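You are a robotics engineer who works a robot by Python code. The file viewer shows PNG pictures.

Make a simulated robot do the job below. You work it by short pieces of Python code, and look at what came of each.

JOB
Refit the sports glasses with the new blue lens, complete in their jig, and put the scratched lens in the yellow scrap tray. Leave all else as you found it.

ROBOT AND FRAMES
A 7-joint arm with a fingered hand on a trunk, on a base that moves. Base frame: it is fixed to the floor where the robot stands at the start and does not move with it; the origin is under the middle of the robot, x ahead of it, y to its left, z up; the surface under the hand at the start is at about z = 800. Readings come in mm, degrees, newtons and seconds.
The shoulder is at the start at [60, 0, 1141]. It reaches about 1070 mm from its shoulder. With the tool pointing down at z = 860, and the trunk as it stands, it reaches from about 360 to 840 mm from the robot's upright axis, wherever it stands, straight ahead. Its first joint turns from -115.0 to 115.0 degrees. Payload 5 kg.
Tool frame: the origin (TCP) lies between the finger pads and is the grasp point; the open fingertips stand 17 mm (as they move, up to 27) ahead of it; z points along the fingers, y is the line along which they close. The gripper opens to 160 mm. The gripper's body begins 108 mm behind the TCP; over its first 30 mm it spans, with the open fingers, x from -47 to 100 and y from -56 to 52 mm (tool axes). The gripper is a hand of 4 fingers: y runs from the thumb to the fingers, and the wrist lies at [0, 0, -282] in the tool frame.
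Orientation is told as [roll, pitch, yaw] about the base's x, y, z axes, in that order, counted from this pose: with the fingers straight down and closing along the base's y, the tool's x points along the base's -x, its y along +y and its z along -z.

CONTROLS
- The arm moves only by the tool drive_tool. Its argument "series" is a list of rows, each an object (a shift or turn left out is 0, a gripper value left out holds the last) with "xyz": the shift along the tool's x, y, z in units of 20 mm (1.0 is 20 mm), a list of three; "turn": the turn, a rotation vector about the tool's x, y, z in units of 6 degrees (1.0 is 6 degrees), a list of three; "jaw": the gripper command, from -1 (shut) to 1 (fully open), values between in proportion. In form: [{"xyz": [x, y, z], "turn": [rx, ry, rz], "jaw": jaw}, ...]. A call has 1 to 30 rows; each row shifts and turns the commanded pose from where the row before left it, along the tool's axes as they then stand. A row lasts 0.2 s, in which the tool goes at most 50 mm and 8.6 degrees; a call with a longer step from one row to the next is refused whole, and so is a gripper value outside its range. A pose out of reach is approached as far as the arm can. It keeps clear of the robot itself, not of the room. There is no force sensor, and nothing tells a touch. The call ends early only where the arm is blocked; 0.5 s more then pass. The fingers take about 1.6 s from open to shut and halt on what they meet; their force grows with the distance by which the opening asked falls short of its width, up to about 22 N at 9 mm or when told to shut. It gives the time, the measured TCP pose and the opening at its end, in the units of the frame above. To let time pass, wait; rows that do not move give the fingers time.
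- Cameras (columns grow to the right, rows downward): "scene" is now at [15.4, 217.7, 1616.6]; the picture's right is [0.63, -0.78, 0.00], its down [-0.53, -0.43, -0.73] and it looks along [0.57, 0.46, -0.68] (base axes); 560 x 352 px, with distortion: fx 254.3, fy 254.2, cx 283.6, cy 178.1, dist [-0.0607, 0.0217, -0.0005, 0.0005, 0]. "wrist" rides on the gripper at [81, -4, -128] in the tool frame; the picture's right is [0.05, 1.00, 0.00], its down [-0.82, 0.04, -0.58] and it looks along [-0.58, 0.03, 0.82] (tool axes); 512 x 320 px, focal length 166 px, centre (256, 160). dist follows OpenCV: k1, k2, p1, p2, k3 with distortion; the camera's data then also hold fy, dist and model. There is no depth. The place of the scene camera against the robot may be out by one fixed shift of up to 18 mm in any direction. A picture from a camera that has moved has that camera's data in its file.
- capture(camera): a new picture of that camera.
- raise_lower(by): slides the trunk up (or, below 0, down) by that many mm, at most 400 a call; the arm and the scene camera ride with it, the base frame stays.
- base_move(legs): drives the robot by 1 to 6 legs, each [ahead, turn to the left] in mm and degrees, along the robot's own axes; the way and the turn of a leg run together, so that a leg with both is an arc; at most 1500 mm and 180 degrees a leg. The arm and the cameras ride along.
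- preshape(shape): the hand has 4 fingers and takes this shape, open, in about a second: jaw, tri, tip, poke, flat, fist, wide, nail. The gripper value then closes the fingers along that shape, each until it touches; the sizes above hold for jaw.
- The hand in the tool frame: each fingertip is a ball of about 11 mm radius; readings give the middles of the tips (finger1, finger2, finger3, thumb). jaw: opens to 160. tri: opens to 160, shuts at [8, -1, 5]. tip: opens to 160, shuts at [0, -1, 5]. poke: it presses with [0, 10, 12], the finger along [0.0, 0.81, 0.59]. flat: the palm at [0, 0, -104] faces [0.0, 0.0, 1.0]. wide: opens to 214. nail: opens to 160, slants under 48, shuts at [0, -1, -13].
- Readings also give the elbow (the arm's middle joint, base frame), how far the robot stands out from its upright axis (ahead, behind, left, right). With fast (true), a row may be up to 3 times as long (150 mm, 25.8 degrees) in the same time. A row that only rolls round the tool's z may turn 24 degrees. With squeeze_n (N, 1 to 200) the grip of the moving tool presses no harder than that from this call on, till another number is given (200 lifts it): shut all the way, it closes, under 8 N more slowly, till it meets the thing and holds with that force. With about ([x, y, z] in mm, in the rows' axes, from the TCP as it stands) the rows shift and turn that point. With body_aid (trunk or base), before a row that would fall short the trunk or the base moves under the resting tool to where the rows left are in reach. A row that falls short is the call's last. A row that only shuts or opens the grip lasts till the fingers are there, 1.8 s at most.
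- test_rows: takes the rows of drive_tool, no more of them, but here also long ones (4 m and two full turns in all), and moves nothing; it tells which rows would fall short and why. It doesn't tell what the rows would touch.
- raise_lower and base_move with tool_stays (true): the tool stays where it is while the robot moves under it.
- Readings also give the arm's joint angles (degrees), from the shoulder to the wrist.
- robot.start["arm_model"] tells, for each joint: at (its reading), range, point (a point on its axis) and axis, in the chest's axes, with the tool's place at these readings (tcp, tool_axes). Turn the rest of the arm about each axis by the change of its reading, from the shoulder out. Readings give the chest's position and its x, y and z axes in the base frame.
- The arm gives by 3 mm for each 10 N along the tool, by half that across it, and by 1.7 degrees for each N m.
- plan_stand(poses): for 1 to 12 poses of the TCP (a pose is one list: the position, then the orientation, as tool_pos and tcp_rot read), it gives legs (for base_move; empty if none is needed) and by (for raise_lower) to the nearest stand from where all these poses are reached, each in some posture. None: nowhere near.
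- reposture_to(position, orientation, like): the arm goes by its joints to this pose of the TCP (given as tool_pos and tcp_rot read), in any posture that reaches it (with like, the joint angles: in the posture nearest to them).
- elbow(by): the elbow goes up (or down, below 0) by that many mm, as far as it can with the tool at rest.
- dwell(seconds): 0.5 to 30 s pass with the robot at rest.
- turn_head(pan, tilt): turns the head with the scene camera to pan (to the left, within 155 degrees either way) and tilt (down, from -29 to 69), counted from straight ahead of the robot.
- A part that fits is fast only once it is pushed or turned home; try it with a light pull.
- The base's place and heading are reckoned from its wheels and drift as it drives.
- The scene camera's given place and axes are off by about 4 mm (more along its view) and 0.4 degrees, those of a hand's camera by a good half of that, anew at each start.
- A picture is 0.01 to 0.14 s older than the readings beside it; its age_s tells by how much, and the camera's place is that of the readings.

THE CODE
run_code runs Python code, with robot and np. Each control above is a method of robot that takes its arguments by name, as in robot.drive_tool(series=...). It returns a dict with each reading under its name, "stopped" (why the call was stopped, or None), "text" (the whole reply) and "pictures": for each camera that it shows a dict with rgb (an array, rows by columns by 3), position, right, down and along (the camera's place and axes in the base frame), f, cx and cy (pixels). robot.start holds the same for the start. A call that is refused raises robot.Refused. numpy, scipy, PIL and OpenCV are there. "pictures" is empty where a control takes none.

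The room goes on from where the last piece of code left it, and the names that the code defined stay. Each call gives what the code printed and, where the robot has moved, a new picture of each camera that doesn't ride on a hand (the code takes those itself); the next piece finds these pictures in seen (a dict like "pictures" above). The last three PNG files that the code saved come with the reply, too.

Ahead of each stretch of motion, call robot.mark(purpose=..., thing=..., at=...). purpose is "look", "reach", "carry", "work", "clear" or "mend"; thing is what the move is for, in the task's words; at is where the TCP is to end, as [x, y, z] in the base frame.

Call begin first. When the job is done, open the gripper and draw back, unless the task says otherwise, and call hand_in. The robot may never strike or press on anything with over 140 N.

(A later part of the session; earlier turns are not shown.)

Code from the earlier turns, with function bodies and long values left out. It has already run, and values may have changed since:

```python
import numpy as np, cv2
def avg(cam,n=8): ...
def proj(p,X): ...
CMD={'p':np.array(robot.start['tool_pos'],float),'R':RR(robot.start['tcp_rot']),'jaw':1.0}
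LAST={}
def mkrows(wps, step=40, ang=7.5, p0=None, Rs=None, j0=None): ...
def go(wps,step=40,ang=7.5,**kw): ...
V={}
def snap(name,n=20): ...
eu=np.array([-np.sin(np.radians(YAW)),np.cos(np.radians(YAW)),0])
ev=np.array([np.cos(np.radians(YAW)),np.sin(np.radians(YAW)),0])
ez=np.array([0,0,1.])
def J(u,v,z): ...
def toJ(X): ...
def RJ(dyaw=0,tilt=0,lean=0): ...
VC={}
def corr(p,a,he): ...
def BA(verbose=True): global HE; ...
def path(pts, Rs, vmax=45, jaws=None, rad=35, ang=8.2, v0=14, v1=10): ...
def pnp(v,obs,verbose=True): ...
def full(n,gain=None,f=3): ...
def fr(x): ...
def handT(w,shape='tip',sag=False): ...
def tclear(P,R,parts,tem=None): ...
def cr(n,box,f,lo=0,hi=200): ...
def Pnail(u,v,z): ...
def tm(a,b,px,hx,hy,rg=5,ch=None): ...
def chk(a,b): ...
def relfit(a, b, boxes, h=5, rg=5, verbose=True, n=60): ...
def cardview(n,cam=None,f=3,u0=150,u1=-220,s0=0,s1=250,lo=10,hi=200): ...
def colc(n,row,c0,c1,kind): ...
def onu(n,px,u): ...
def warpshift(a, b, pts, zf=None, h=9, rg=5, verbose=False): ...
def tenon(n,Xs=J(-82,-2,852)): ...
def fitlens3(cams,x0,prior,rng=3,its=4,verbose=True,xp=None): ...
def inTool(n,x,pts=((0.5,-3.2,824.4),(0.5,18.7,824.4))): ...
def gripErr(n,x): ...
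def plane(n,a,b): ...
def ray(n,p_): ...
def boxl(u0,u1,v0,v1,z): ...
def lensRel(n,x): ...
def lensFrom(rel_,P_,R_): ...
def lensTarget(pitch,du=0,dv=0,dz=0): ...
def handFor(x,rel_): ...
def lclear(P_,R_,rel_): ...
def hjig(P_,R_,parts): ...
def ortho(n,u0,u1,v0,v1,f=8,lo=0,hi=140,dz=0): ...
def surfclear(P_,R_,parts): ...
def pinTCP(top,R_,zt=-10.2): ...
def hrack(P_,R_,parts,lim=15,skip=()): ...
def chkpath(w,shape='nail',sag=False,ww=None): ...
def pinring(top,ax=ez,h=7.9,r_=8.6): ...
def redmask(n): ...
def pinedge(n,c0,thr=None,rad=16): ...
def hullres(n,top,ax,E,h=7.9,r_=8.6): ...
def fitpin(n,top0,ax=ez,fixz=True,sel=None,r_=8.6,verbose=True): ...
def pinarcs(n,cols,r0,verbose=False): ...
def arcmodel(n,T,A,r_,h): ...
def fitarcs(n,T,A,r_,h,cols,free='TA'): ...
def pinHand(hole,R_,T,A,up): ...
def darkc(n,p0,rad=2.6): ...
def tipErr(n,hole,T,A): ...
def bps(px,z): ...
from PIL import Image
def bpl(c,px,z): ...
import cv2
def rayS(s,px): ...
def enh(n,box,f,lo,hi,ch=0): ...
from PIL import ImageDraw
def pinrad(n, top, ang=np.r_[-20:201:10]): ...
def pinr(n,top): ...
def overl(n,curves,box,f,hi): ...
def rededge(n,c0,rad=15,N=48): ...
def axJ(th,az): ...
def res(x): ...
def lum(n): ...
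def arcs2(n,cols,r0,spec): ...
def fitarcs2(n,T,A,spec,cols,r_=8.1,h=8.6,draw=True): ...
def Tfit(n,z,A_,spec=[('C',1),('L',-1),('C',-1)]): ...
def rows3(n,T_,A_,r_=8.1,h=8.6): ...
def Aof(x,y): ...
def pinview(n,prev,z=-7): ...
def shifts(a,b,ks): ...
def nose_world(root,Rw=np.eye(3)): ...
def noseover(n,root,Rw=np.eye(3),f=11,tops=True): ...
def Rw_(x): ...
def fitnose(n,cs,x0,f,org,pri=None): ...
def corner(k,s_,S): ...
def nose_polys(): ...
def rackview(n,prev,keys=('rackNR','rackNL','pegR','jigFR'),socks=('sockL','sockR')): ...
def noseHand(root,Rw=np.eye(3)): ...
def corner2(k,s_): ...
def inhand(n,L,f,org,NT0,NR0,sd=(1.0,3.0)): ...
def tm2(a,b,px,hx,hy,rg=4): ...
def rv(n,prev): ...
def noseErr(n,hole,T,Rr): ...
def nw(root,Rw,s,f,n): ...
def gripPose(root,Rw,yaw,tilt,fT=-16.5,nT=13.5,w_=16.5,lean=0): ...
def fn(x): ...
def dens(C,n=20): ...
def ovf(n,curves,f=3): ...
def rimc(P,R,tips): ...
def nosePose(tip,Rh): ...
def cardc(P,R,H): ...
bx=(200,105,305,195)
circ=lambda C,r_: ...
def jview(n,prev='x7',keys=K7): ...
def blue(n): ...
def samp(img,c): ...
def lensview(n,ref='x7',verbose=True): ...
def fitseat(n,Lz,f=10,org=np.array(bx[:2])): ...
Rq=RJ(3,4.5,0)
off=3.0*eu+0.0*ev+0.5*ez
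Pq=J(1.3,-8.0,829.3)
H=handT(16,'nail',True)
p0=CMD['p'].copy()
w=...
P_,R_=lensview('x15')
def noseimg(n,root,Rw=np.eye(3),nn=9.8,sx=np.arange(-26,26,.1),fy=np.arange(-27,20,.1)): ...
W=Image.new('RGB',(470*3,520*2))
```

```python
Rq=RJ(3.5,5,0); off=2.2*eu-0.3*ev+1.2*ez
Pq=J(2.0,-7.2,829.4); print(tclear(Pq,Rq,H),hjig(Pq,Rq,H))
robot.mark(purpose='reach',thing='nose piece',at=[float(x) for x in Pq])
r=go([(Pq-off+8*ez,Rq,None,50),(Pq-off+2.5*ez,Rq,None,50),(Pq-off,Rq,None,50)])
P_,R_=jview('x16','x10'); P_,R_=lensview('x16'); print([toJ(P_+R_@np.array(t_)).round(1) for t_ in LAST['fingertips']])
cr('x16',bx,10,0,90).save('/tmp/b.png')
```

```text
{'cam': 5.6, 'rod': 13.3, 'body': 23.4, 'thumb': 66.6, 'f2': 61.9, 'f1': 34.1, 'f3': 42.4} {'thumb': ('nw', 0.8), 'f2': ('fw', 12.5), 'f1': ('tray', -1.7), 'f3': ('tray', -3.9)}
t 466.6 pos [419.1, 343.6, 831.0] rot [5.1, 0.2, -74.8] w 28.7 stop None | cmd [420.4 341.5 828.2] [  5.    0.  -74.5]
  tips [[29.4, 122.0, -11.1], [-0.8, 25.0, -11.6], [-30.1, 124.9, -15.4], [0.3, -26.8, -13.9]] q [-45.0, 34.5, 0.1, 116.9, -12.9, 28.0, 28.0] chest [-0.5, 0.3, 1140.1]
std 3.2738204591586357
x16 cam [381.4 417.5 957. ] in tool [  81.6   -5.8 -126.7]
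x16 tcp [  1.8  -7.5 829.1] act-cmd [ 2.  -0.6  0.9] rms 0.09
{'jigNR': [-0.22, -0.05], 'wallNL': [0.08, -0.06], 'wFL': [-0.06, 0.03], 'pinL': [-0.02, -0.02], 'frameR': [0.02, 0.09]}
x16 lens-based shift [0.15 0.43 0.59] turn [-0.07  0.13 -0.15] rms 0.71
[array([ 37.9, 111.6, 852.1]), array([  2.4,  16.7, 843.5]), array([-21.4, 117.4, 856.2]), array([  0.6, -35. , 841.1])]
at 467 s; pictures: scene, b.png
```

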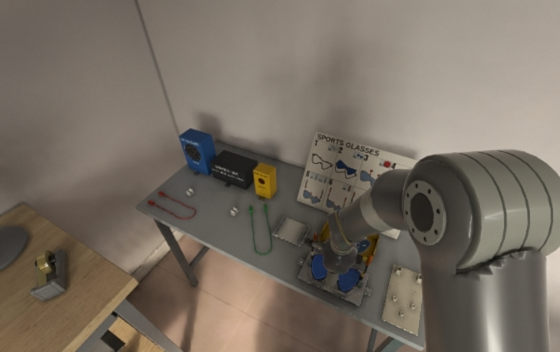

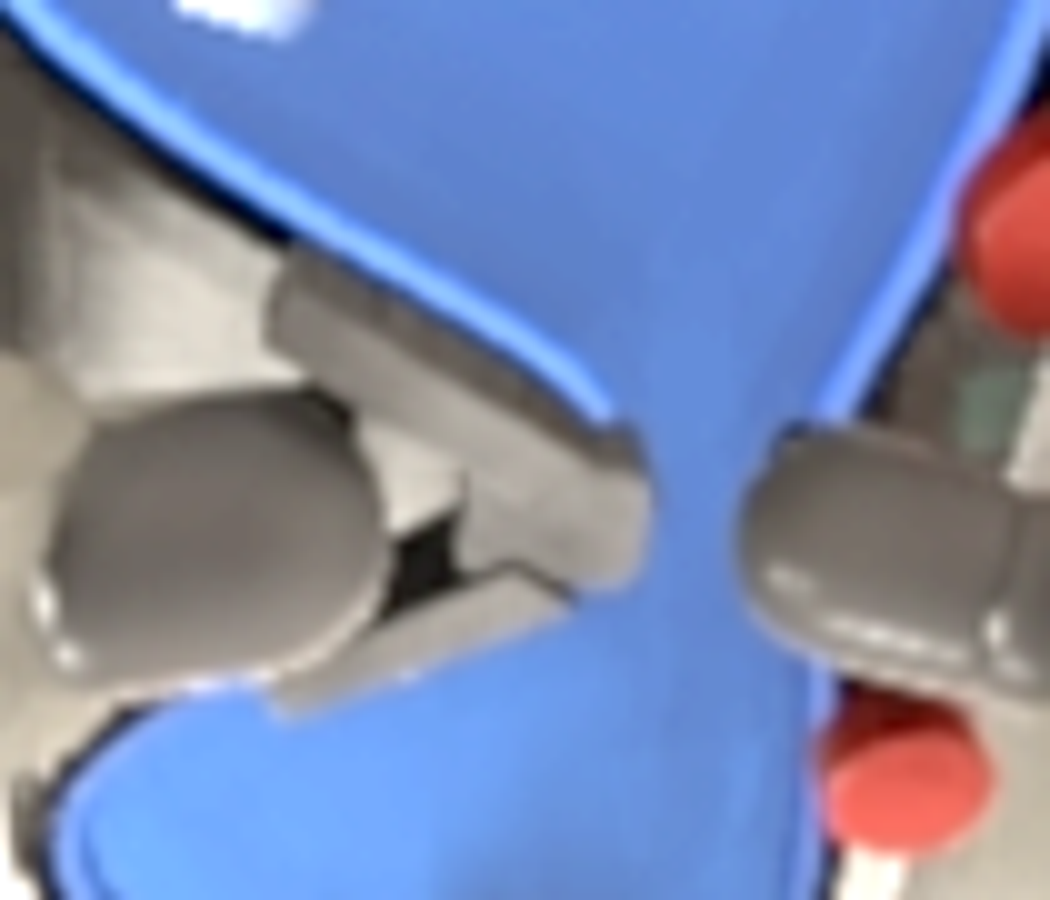

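```python
pS=CMD['p'].copy()
robot.mark(purpose='work',thing='nose piece',at=[float(x) for x in pS+4.5*ez])
r=go([(pS,CMD['R'],-1,50),(pS+2.2*ez,CMD['R'],None,50),(pS+4.5*ez,CMD['R'],None,50)],squeeze_n=7)
P_,R_=jview('x17','x16',keys=['jigFL','jigFR','jigNR','wallNL','wFL']); P_,R_=lensview('x17')
W=Image.new('RGB',(1500,1000)); b3=(170,0,420,250)
for i,n_ in enumerate(['x16','x17']): W.paste(cr(n_,b3,3,0,np.percentile(V[n_]['rgb'][0:250,170:420],98)),(i*750,0))
W=W.crop((0,0,1500,750)); W.save('/tmp/a.png'); cr('x17',bx,10,0,90).save('/tmp/b.png')
```

```text
t 468.5 pos [419.3, 342.6, 834.4] rot [5.1, 0.2, -74.8] w 13.1 stop None | cmd [420.4 341.5 832.7] [  5.    0.  -74.5]
  tips [[29.4, 103.7, 1.2], [-0.6, 15.0, -12.5], [-30.6, 107.6, -1.2], [0.5, -21.2, -14.0]] q [-45.0, 33.8, 0.1, 117.1, -13.0, 28.4, 27.9] chest [-0.4, 0.3, 1140.1]
std 3.741059349915846
x17 cam [382.6 417.6 962.3] in tool [  82.4   -4.3 -128.5]
x17 tcp [  0.8  -7.8 833.1] act-cmd [ 1.  -0.9  0.4] rms 0.35
{'jigFR': [-0.0, -0.16], 'jigNR': [0.3, 0.19], 'wallNL': [-0.08, -0.59], 'wFL': [-0.08, 0.67]}
x17 lens-based shift [ 0.16  1.2  -3.63] turn [-2.15 -1.39 -0.09] rms 0.8
at 469 s; pictures: scene, a.png, b.png
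```

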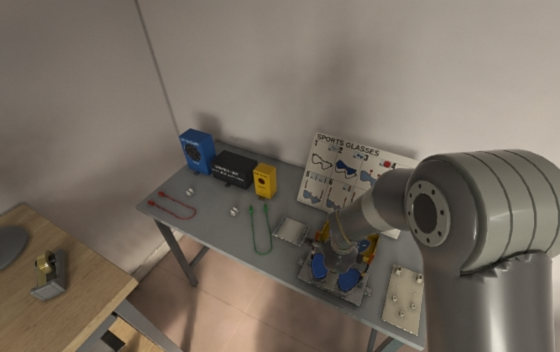

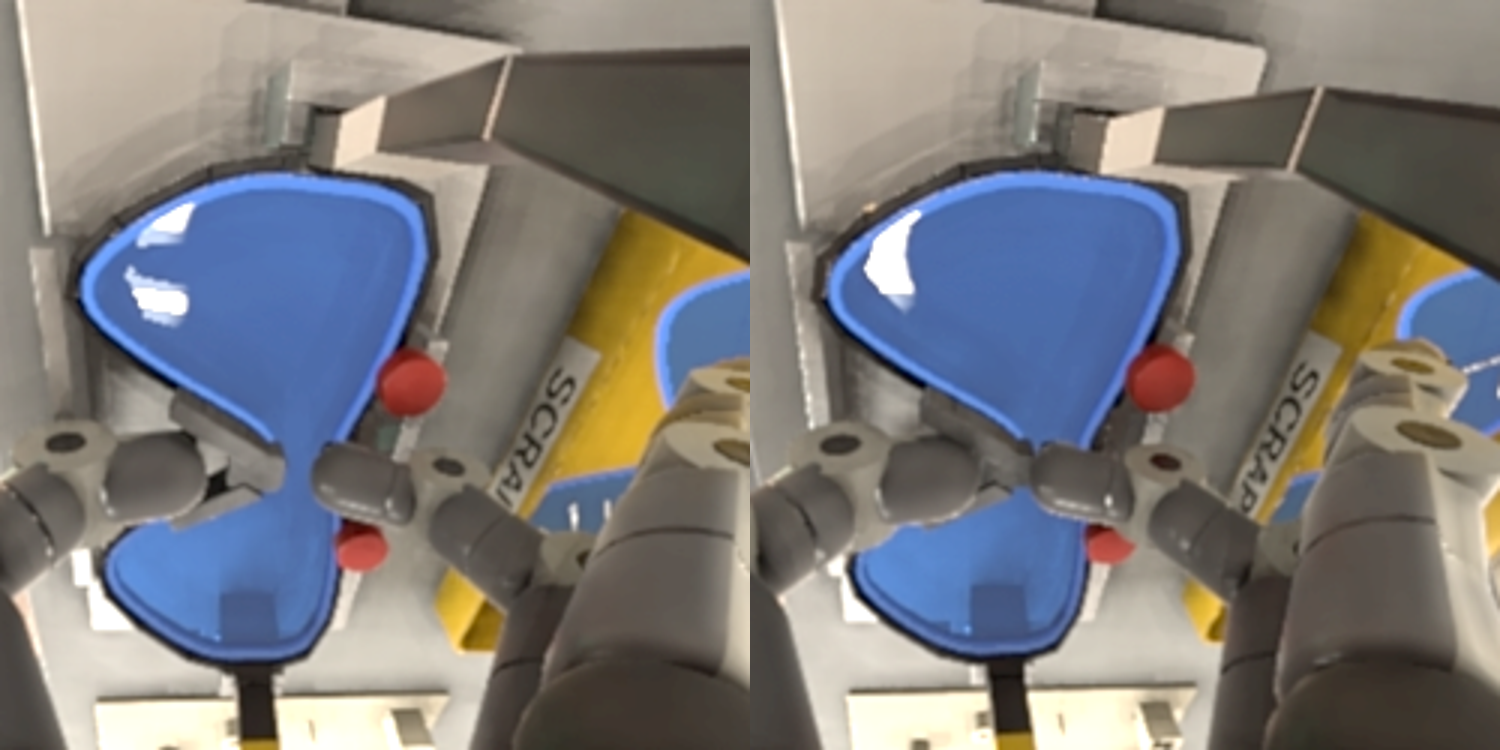

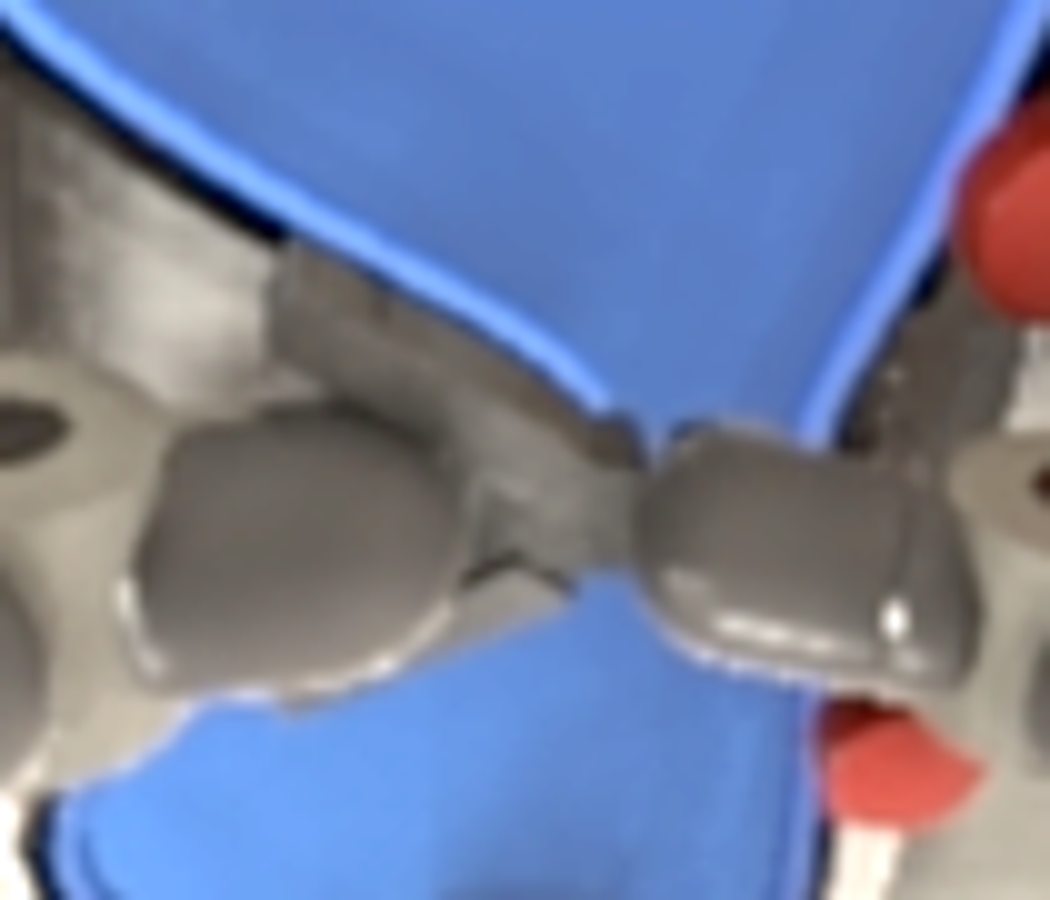

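```python
p_=pS-0.6*ez+0.3*eu
robot.mark(purpose='work',thing='nose piece',at=[float(x) for x in p_])
r=go([(pS+2*ez,CMD['R'],None,50),(p_,CMD['R'],None,50)])
robot.mark(purpose='clear',thing='nose piece',at=[float(x) for x in p_])
r=go([(p_,CMD['R'],w_/80-1,50) for w_ in (17,22,28)])
P_,R_=jview('x18','x16',keys=['jigFL','jigFR','jigNR','wallNL','wFL']); P_,R_=lensview('x18')
W=Image.new('RGB',(1500,750))
for i,n_ in enumerate(['x16','x18']): W.paste(cr(n_,b3,3,0,np.percentile(V[n_]['rgb'][0:250,170:420],98)),(i*750,0))
W.save('/tmp/a.png'); cr('x18',bx,10,0,90).save('/tmp/b.png')
```

```text
t 469.4 pos [420.2, 344.1, 832.0] rot [5.1, 0.2, -74.8] w 13.2 stop None | cmd [420.3 341.8 827.6] [  5.    0.  -74.5]
  tips [[30.3, 112.2, -3.4], [-0.6, 15.0, -12.5], [-30.6, 107.6, -1.2], [0.5, -21.2, -14.0]] q [-45.1, 34.4, 0.0, 116.9, -13.0, 28.0, 28.0] chest [-0.7, -0.2, 1140.2]
t 471.0 pos [419.6, 344.9, 829.3] rot [5.1, 0.1, -74.8] w 28.4 stop None | cmd [420.3 341.8 827.6] [  5.    0.  -74.5]
  tips [[29.8, 120.4, -10.0], [0.3, 24.2, -12.1], [-29.8, 123.4, -13.9], [0.8, -29.9, -13.2]] q [-45.0, 34.7, 0.2, 116.6, -12.9, 28.2, 27.9] chest [-0.5, 0.2, 1140.1]
std 3.6286638211887094
x18 cam [383.8 419.3 955.7] in tool [  81.4   -3.8 -127.1]
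x18 tcp [  2.8  -7.5 828.6] act-cmd [ 2.7 -0.6  1. ] rms 0.2
{'jigFL': [-0.15, 0.33], 'jigFR': [-0.01, 0.07], 'jigNR': [0.03, 0.14], 'wallNL': [-0.05, -0.31], 'wFL': [0.27, -0.23]}
x18 lens-based shift [-0.33  0.43  0.3 ] turn [ 0.03  0.07 -0.13] rms 0.79
at 471 s; pictures: scene, a.png, b.png
```

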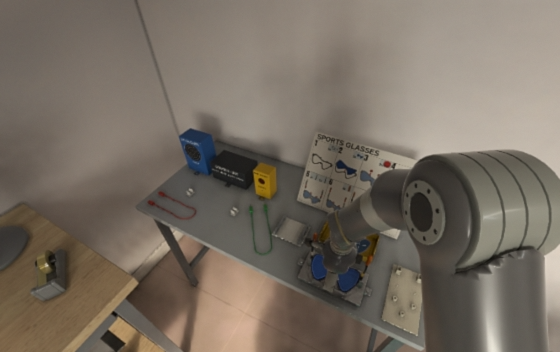

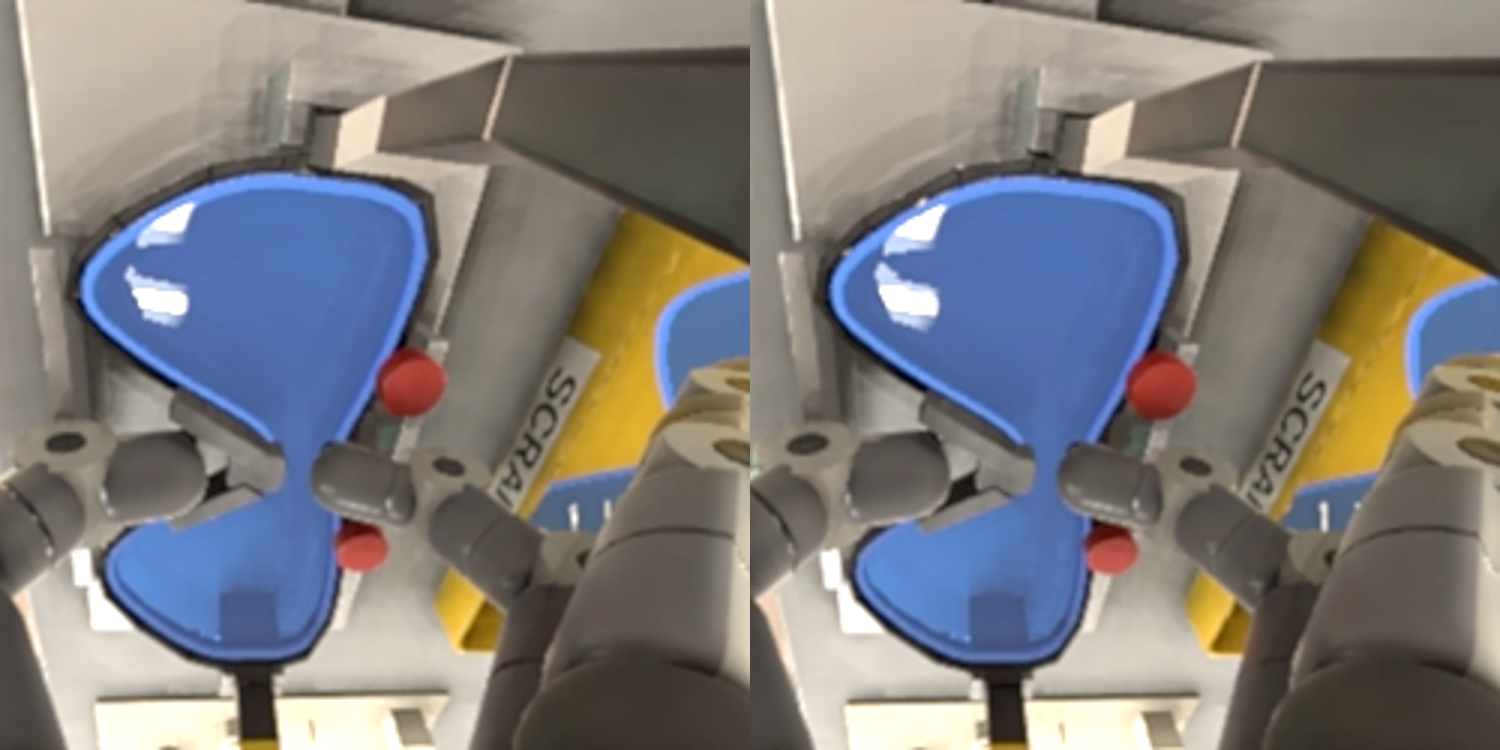

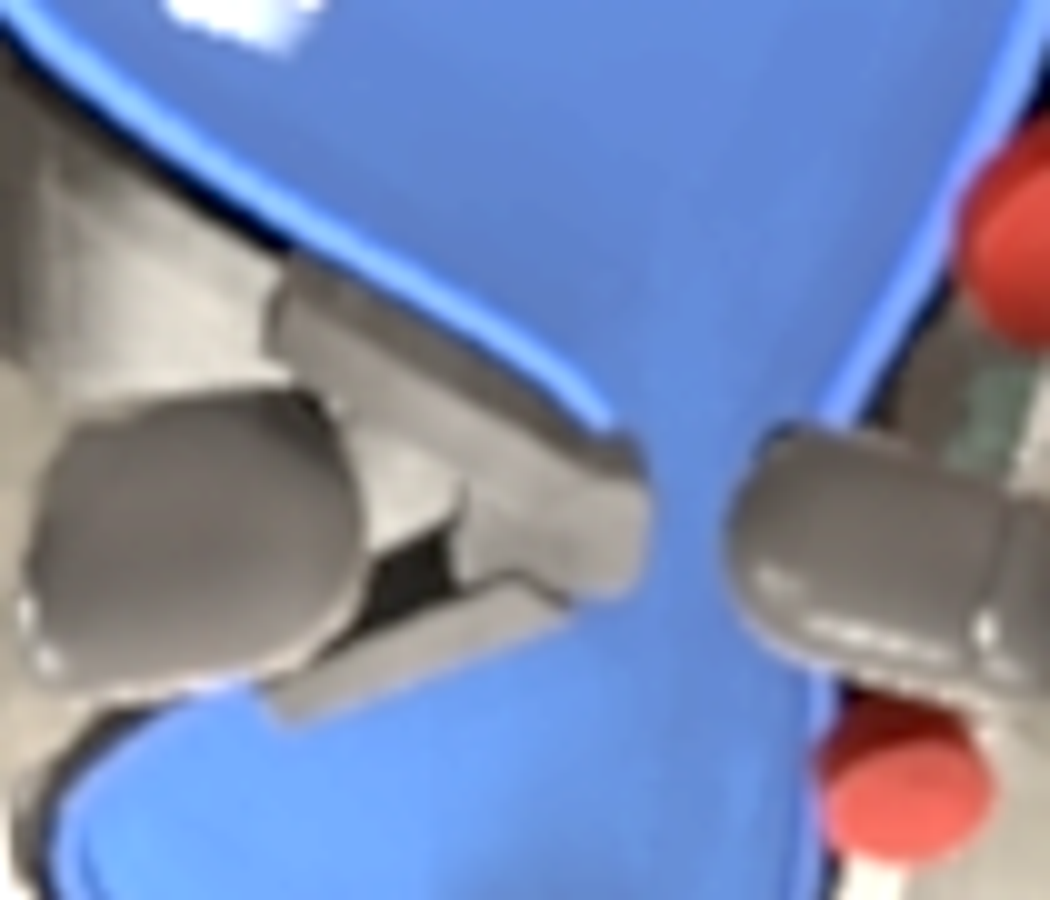

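```python
p0=CMD['p'].copy()
w=path([p0+30*ez-2*ev,p0+90*ez-8*ev,J(-10,-25,1070)],[(0.4,CMD['R']),(1,RJ(3.5,0,0))],vmax=45,jaws=[(0.2,CMD['jaw']),(1,1.0)],v0=8,v1=12)
for P_,R_,j_,_ in w:
    Hh=handT((j_+1)*80,'nail' if j_<-0.4 else 'tip',False); c=tclear(P_+off,R_,Hh); k=min(c,key=c.get); print(toJ(P_+off).round(0),round((j_+1)*80),k,c[k],hjig(P_+off,R_,Hh))
rows,_,_,_=mkrows(w,40,8.5); t=robot.test_rows(series=rows)['text']; print(t[:120])
if t.startswith('every row'):
    robot.mark(purpose='clear',thing='sports glasses',at=[float(x) for x in w[-1][0]])
    r=go(w,ang=8.5,squeeze_n=200)
    snap('x19',40); VC['x19']=corr(V['x19'],np.zeros(6),HE); full('x19')
    sc=avg('scene',20); Image.fromarray(np.clip(sc['rgb'][120:345,250:450]*1.5,0,255).astype('uint8')).resize((1000,1125),Image.LANCZOS).save('/tmp/a.png')
```

```text
[  2.  -8. 837.] 28 cam 6.1 {'thumb': ('nw', 6.2), 'f2': ('fw', 17.9), 'f1': ('tray', 21.5), 'f3': ('tray', 21.5)}
[  2.  -9. 850.] 28 cam 7.1 {'thumb': ('nw', 19.7)}
[  2. -11. 873.] 28 cam 12.4 {}
[  2. -14. 913.] 52 body 43.5 {}
[ -0. -18. 957.] 82 f1 64.2 {}
[  -3.  -21. 1002.] 113 f2 78.1 {}
[  -6.  -23. 1042.] 140 f2 95.6 {}
[  -7.  -25. 1065.] 156 f2 110.1 {}
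[  -8.  -25. 1071.] 160 f2 114.0 {}
every row is in reach
fingertips at the last pose, as now bent (base frame): [[510.0, 391.0, 1082.0], [426.0, 337.0, 108
t 473.3 pos [402.5, 331.6, 1071.4] rot [0.3, 0.1, -74.3] w 148.4 stop None | cmd [ 404.7  328.1 1070. ] [  0.    0.  -74.5]
  tips [[29.7, 121.4, -12.5], [-0.6, 89.0, 5.8], [-30.1, 124.5, -15.1], [0.6, -88.9, 5.7]] q [-42.1, 10.9, 2.2, 108.4, -20.2, 70.8, 9.3] chest [-0.4, 0.2, 1140.1]
std 3.6417720608655317
x19 cam [ 375.7  407.8 1199.4] in tool [  80.8   -4.5 -127.9]
std 0.7590493603718487
at 473 s; pictures: scene, full.png, a.png
```

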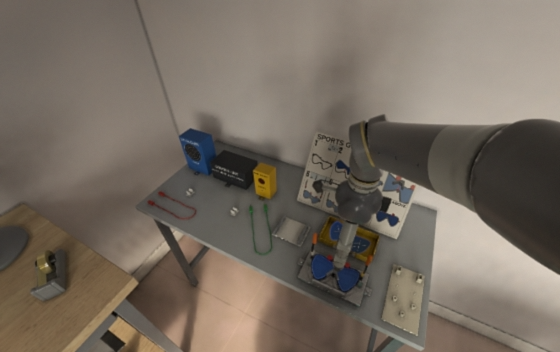

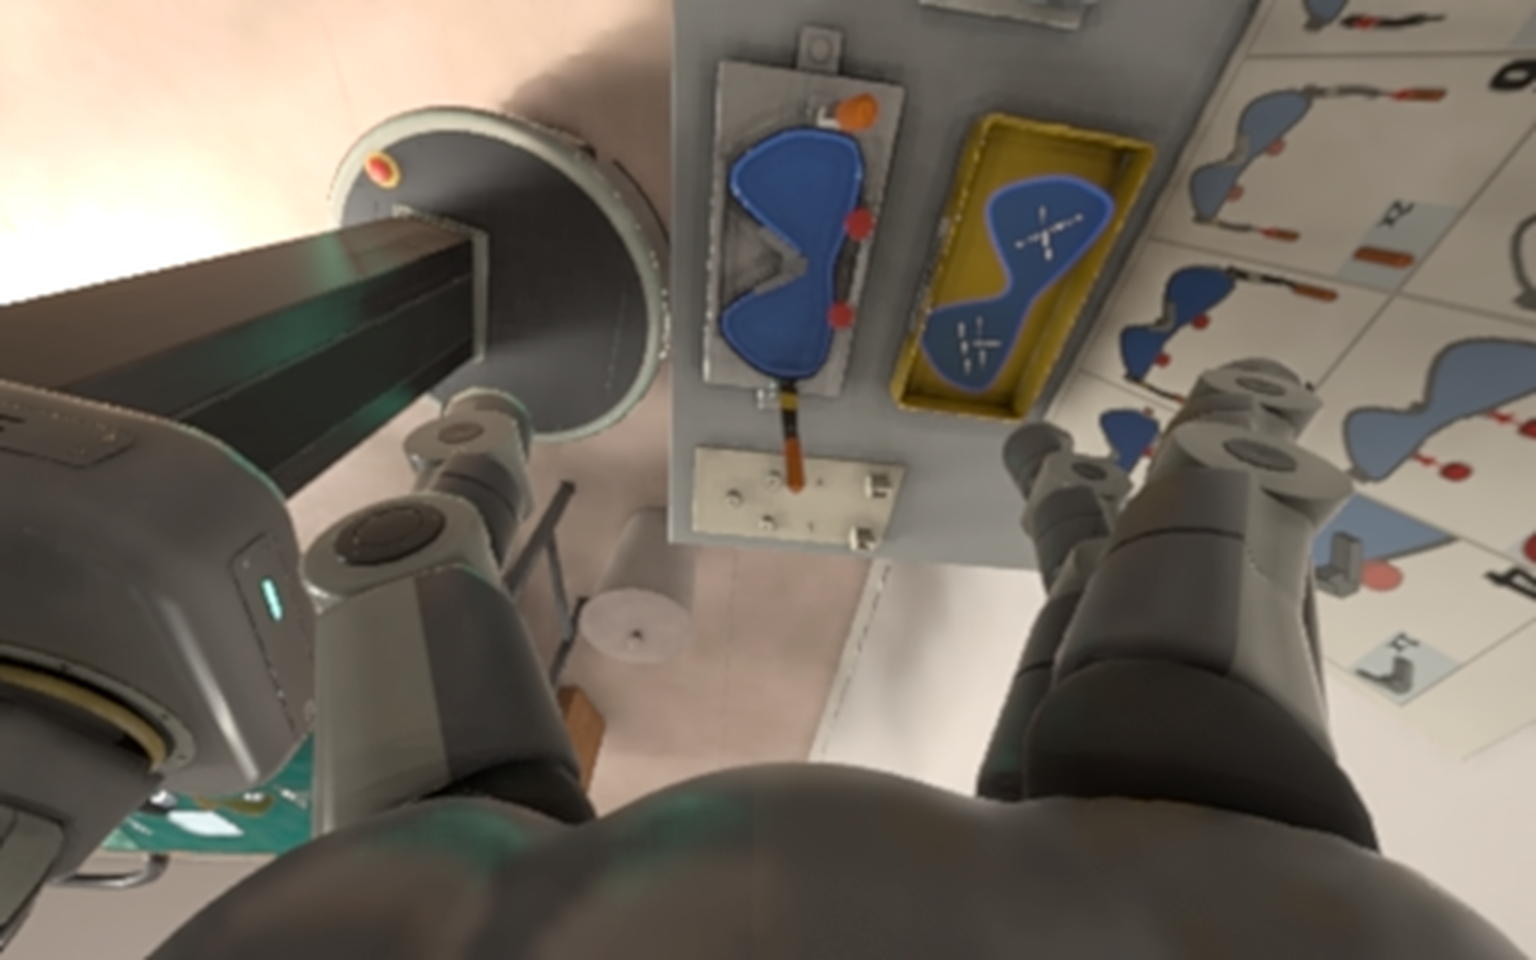

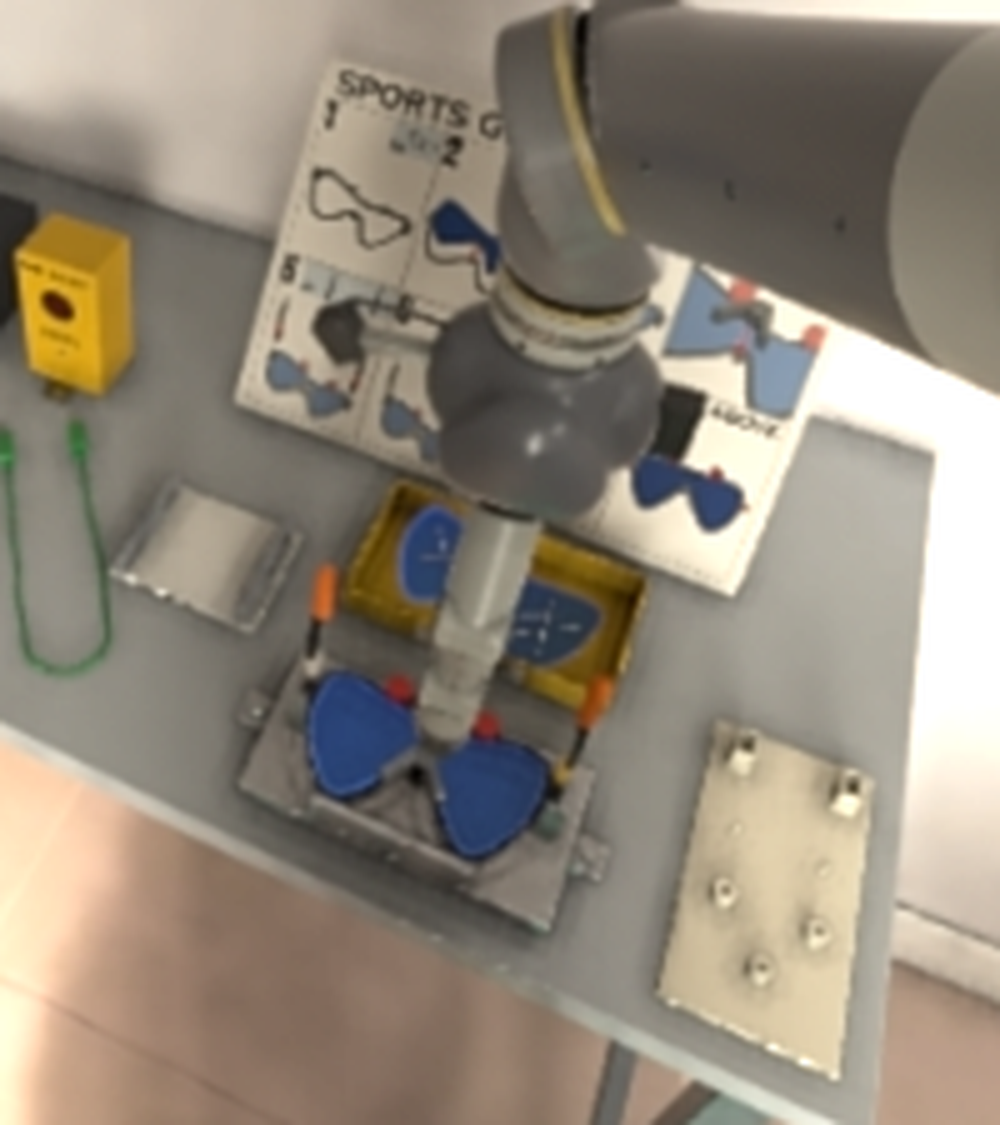

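```python
ob={'jigFL':np.array([905,84])/3-.5,'jigNL':np.array([719,61])/3-.5,'jigNR':np.array([704,381])/3-.5,'jigFR':np.array([840,397])/3-.5}
pnp('x19',ob)
im=cr('x19',(220,0,400,180),6,0,150); d=ImageDraw.Draw(im)
for X in [J(30.6,31.6,839),J(-29.3,31.7,839),J(82,-2,986),J(-82,-2,986)]:
    u=(proj(VC['x19'],X)[0]-[220,0]+.5)*6; d.ellipse([u[0]-4,u[1]-4,u[0]+4,u[1]+4],outline=(0,255,255))
im.save('/tmp/a.png')
s0=robot.start['pictures']['scene']; print(s0['position'],s0['along'],sc['position'],sc['along'])
W=Image.new('RGB',(1120,1408)); W.paste(Image.fromarray(s0['rgb']).resize((1120,704),Image.LANCZOS),(0,0)); W.paste(Image.fromarray(sc['rgb']).resize((1120,704),Image.LANCZOS),(0,704)); W.save('/tmp/b.png')
```

```text
x19 tcp [  -6.8  -26.4 1070.4] act-cmd [ 3.2 -1.4  0.4] rms 0.38
[  15.4  217.7 1616.6] [ 0.5687  0.46   -0.6819] [  15.4  217.8 1616. ] [ 0.5687  0.4599 -0.682 ]
at 473 s; pictures: a.png, b.png
```

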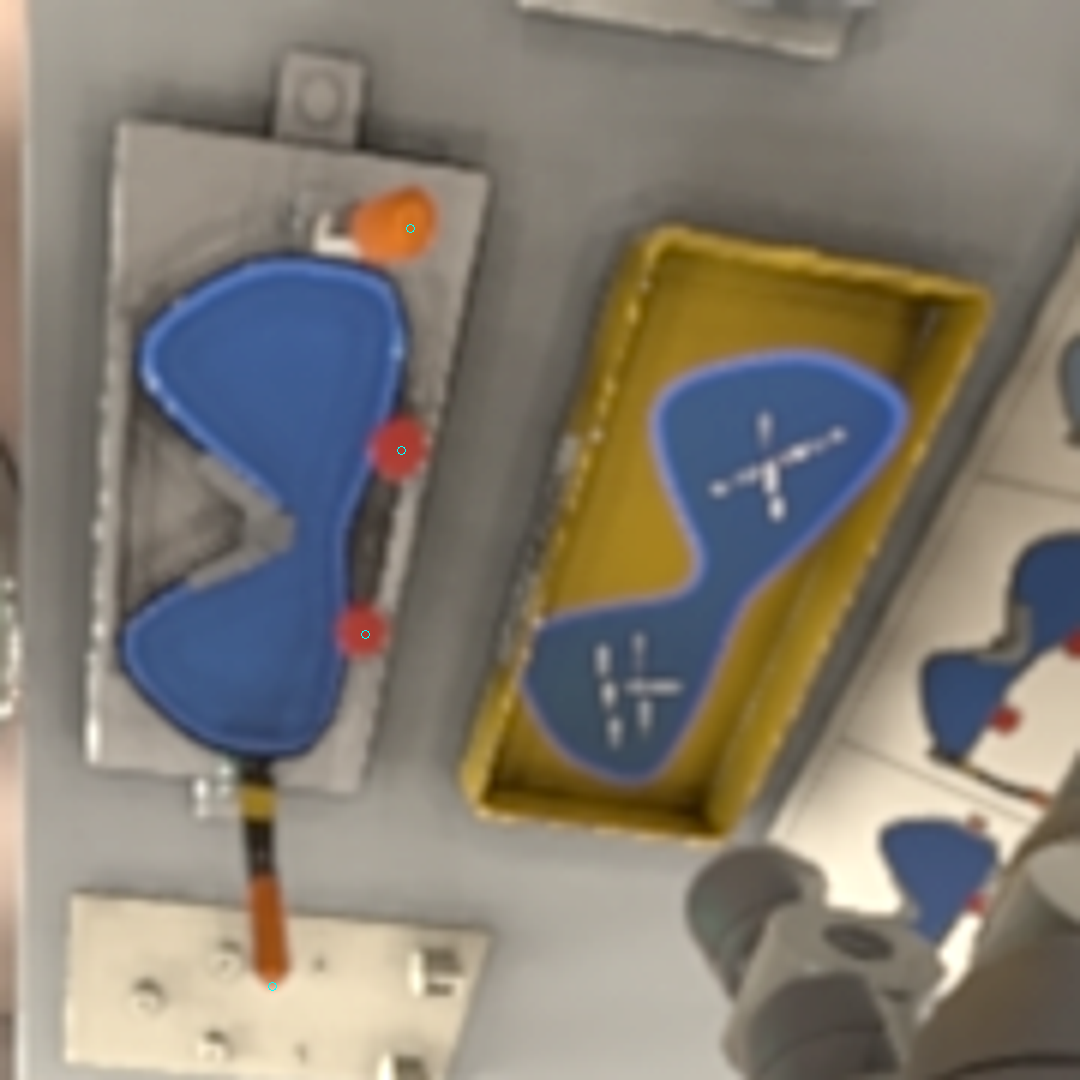

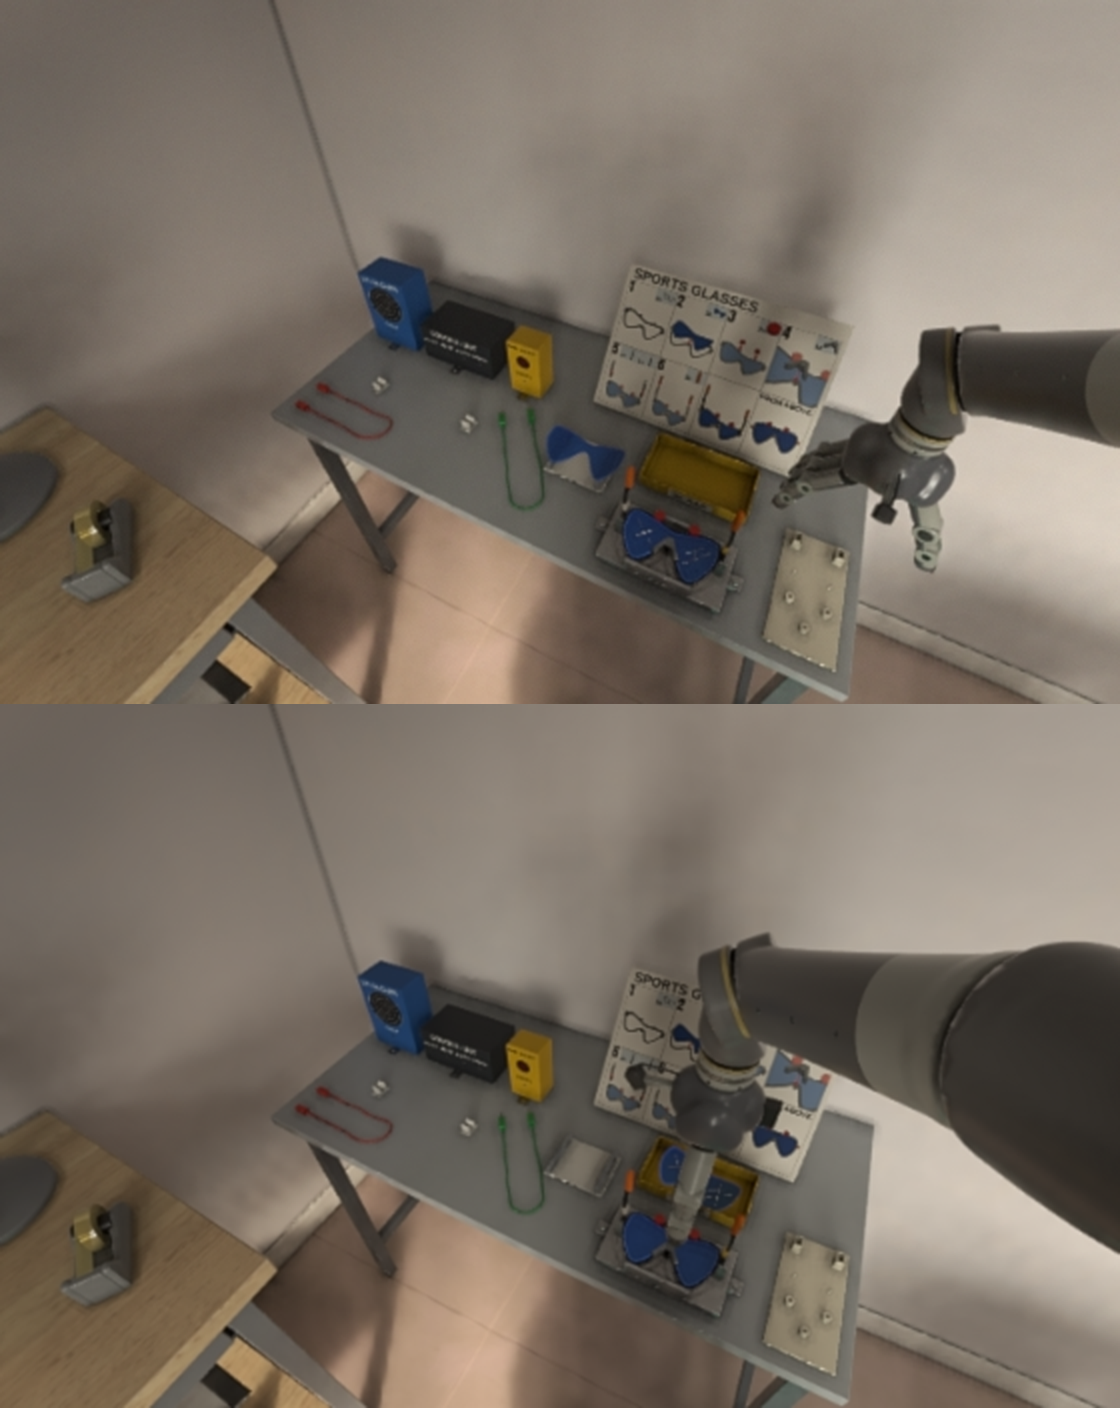

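Request:
hand_in()

```text
Handed in.
```

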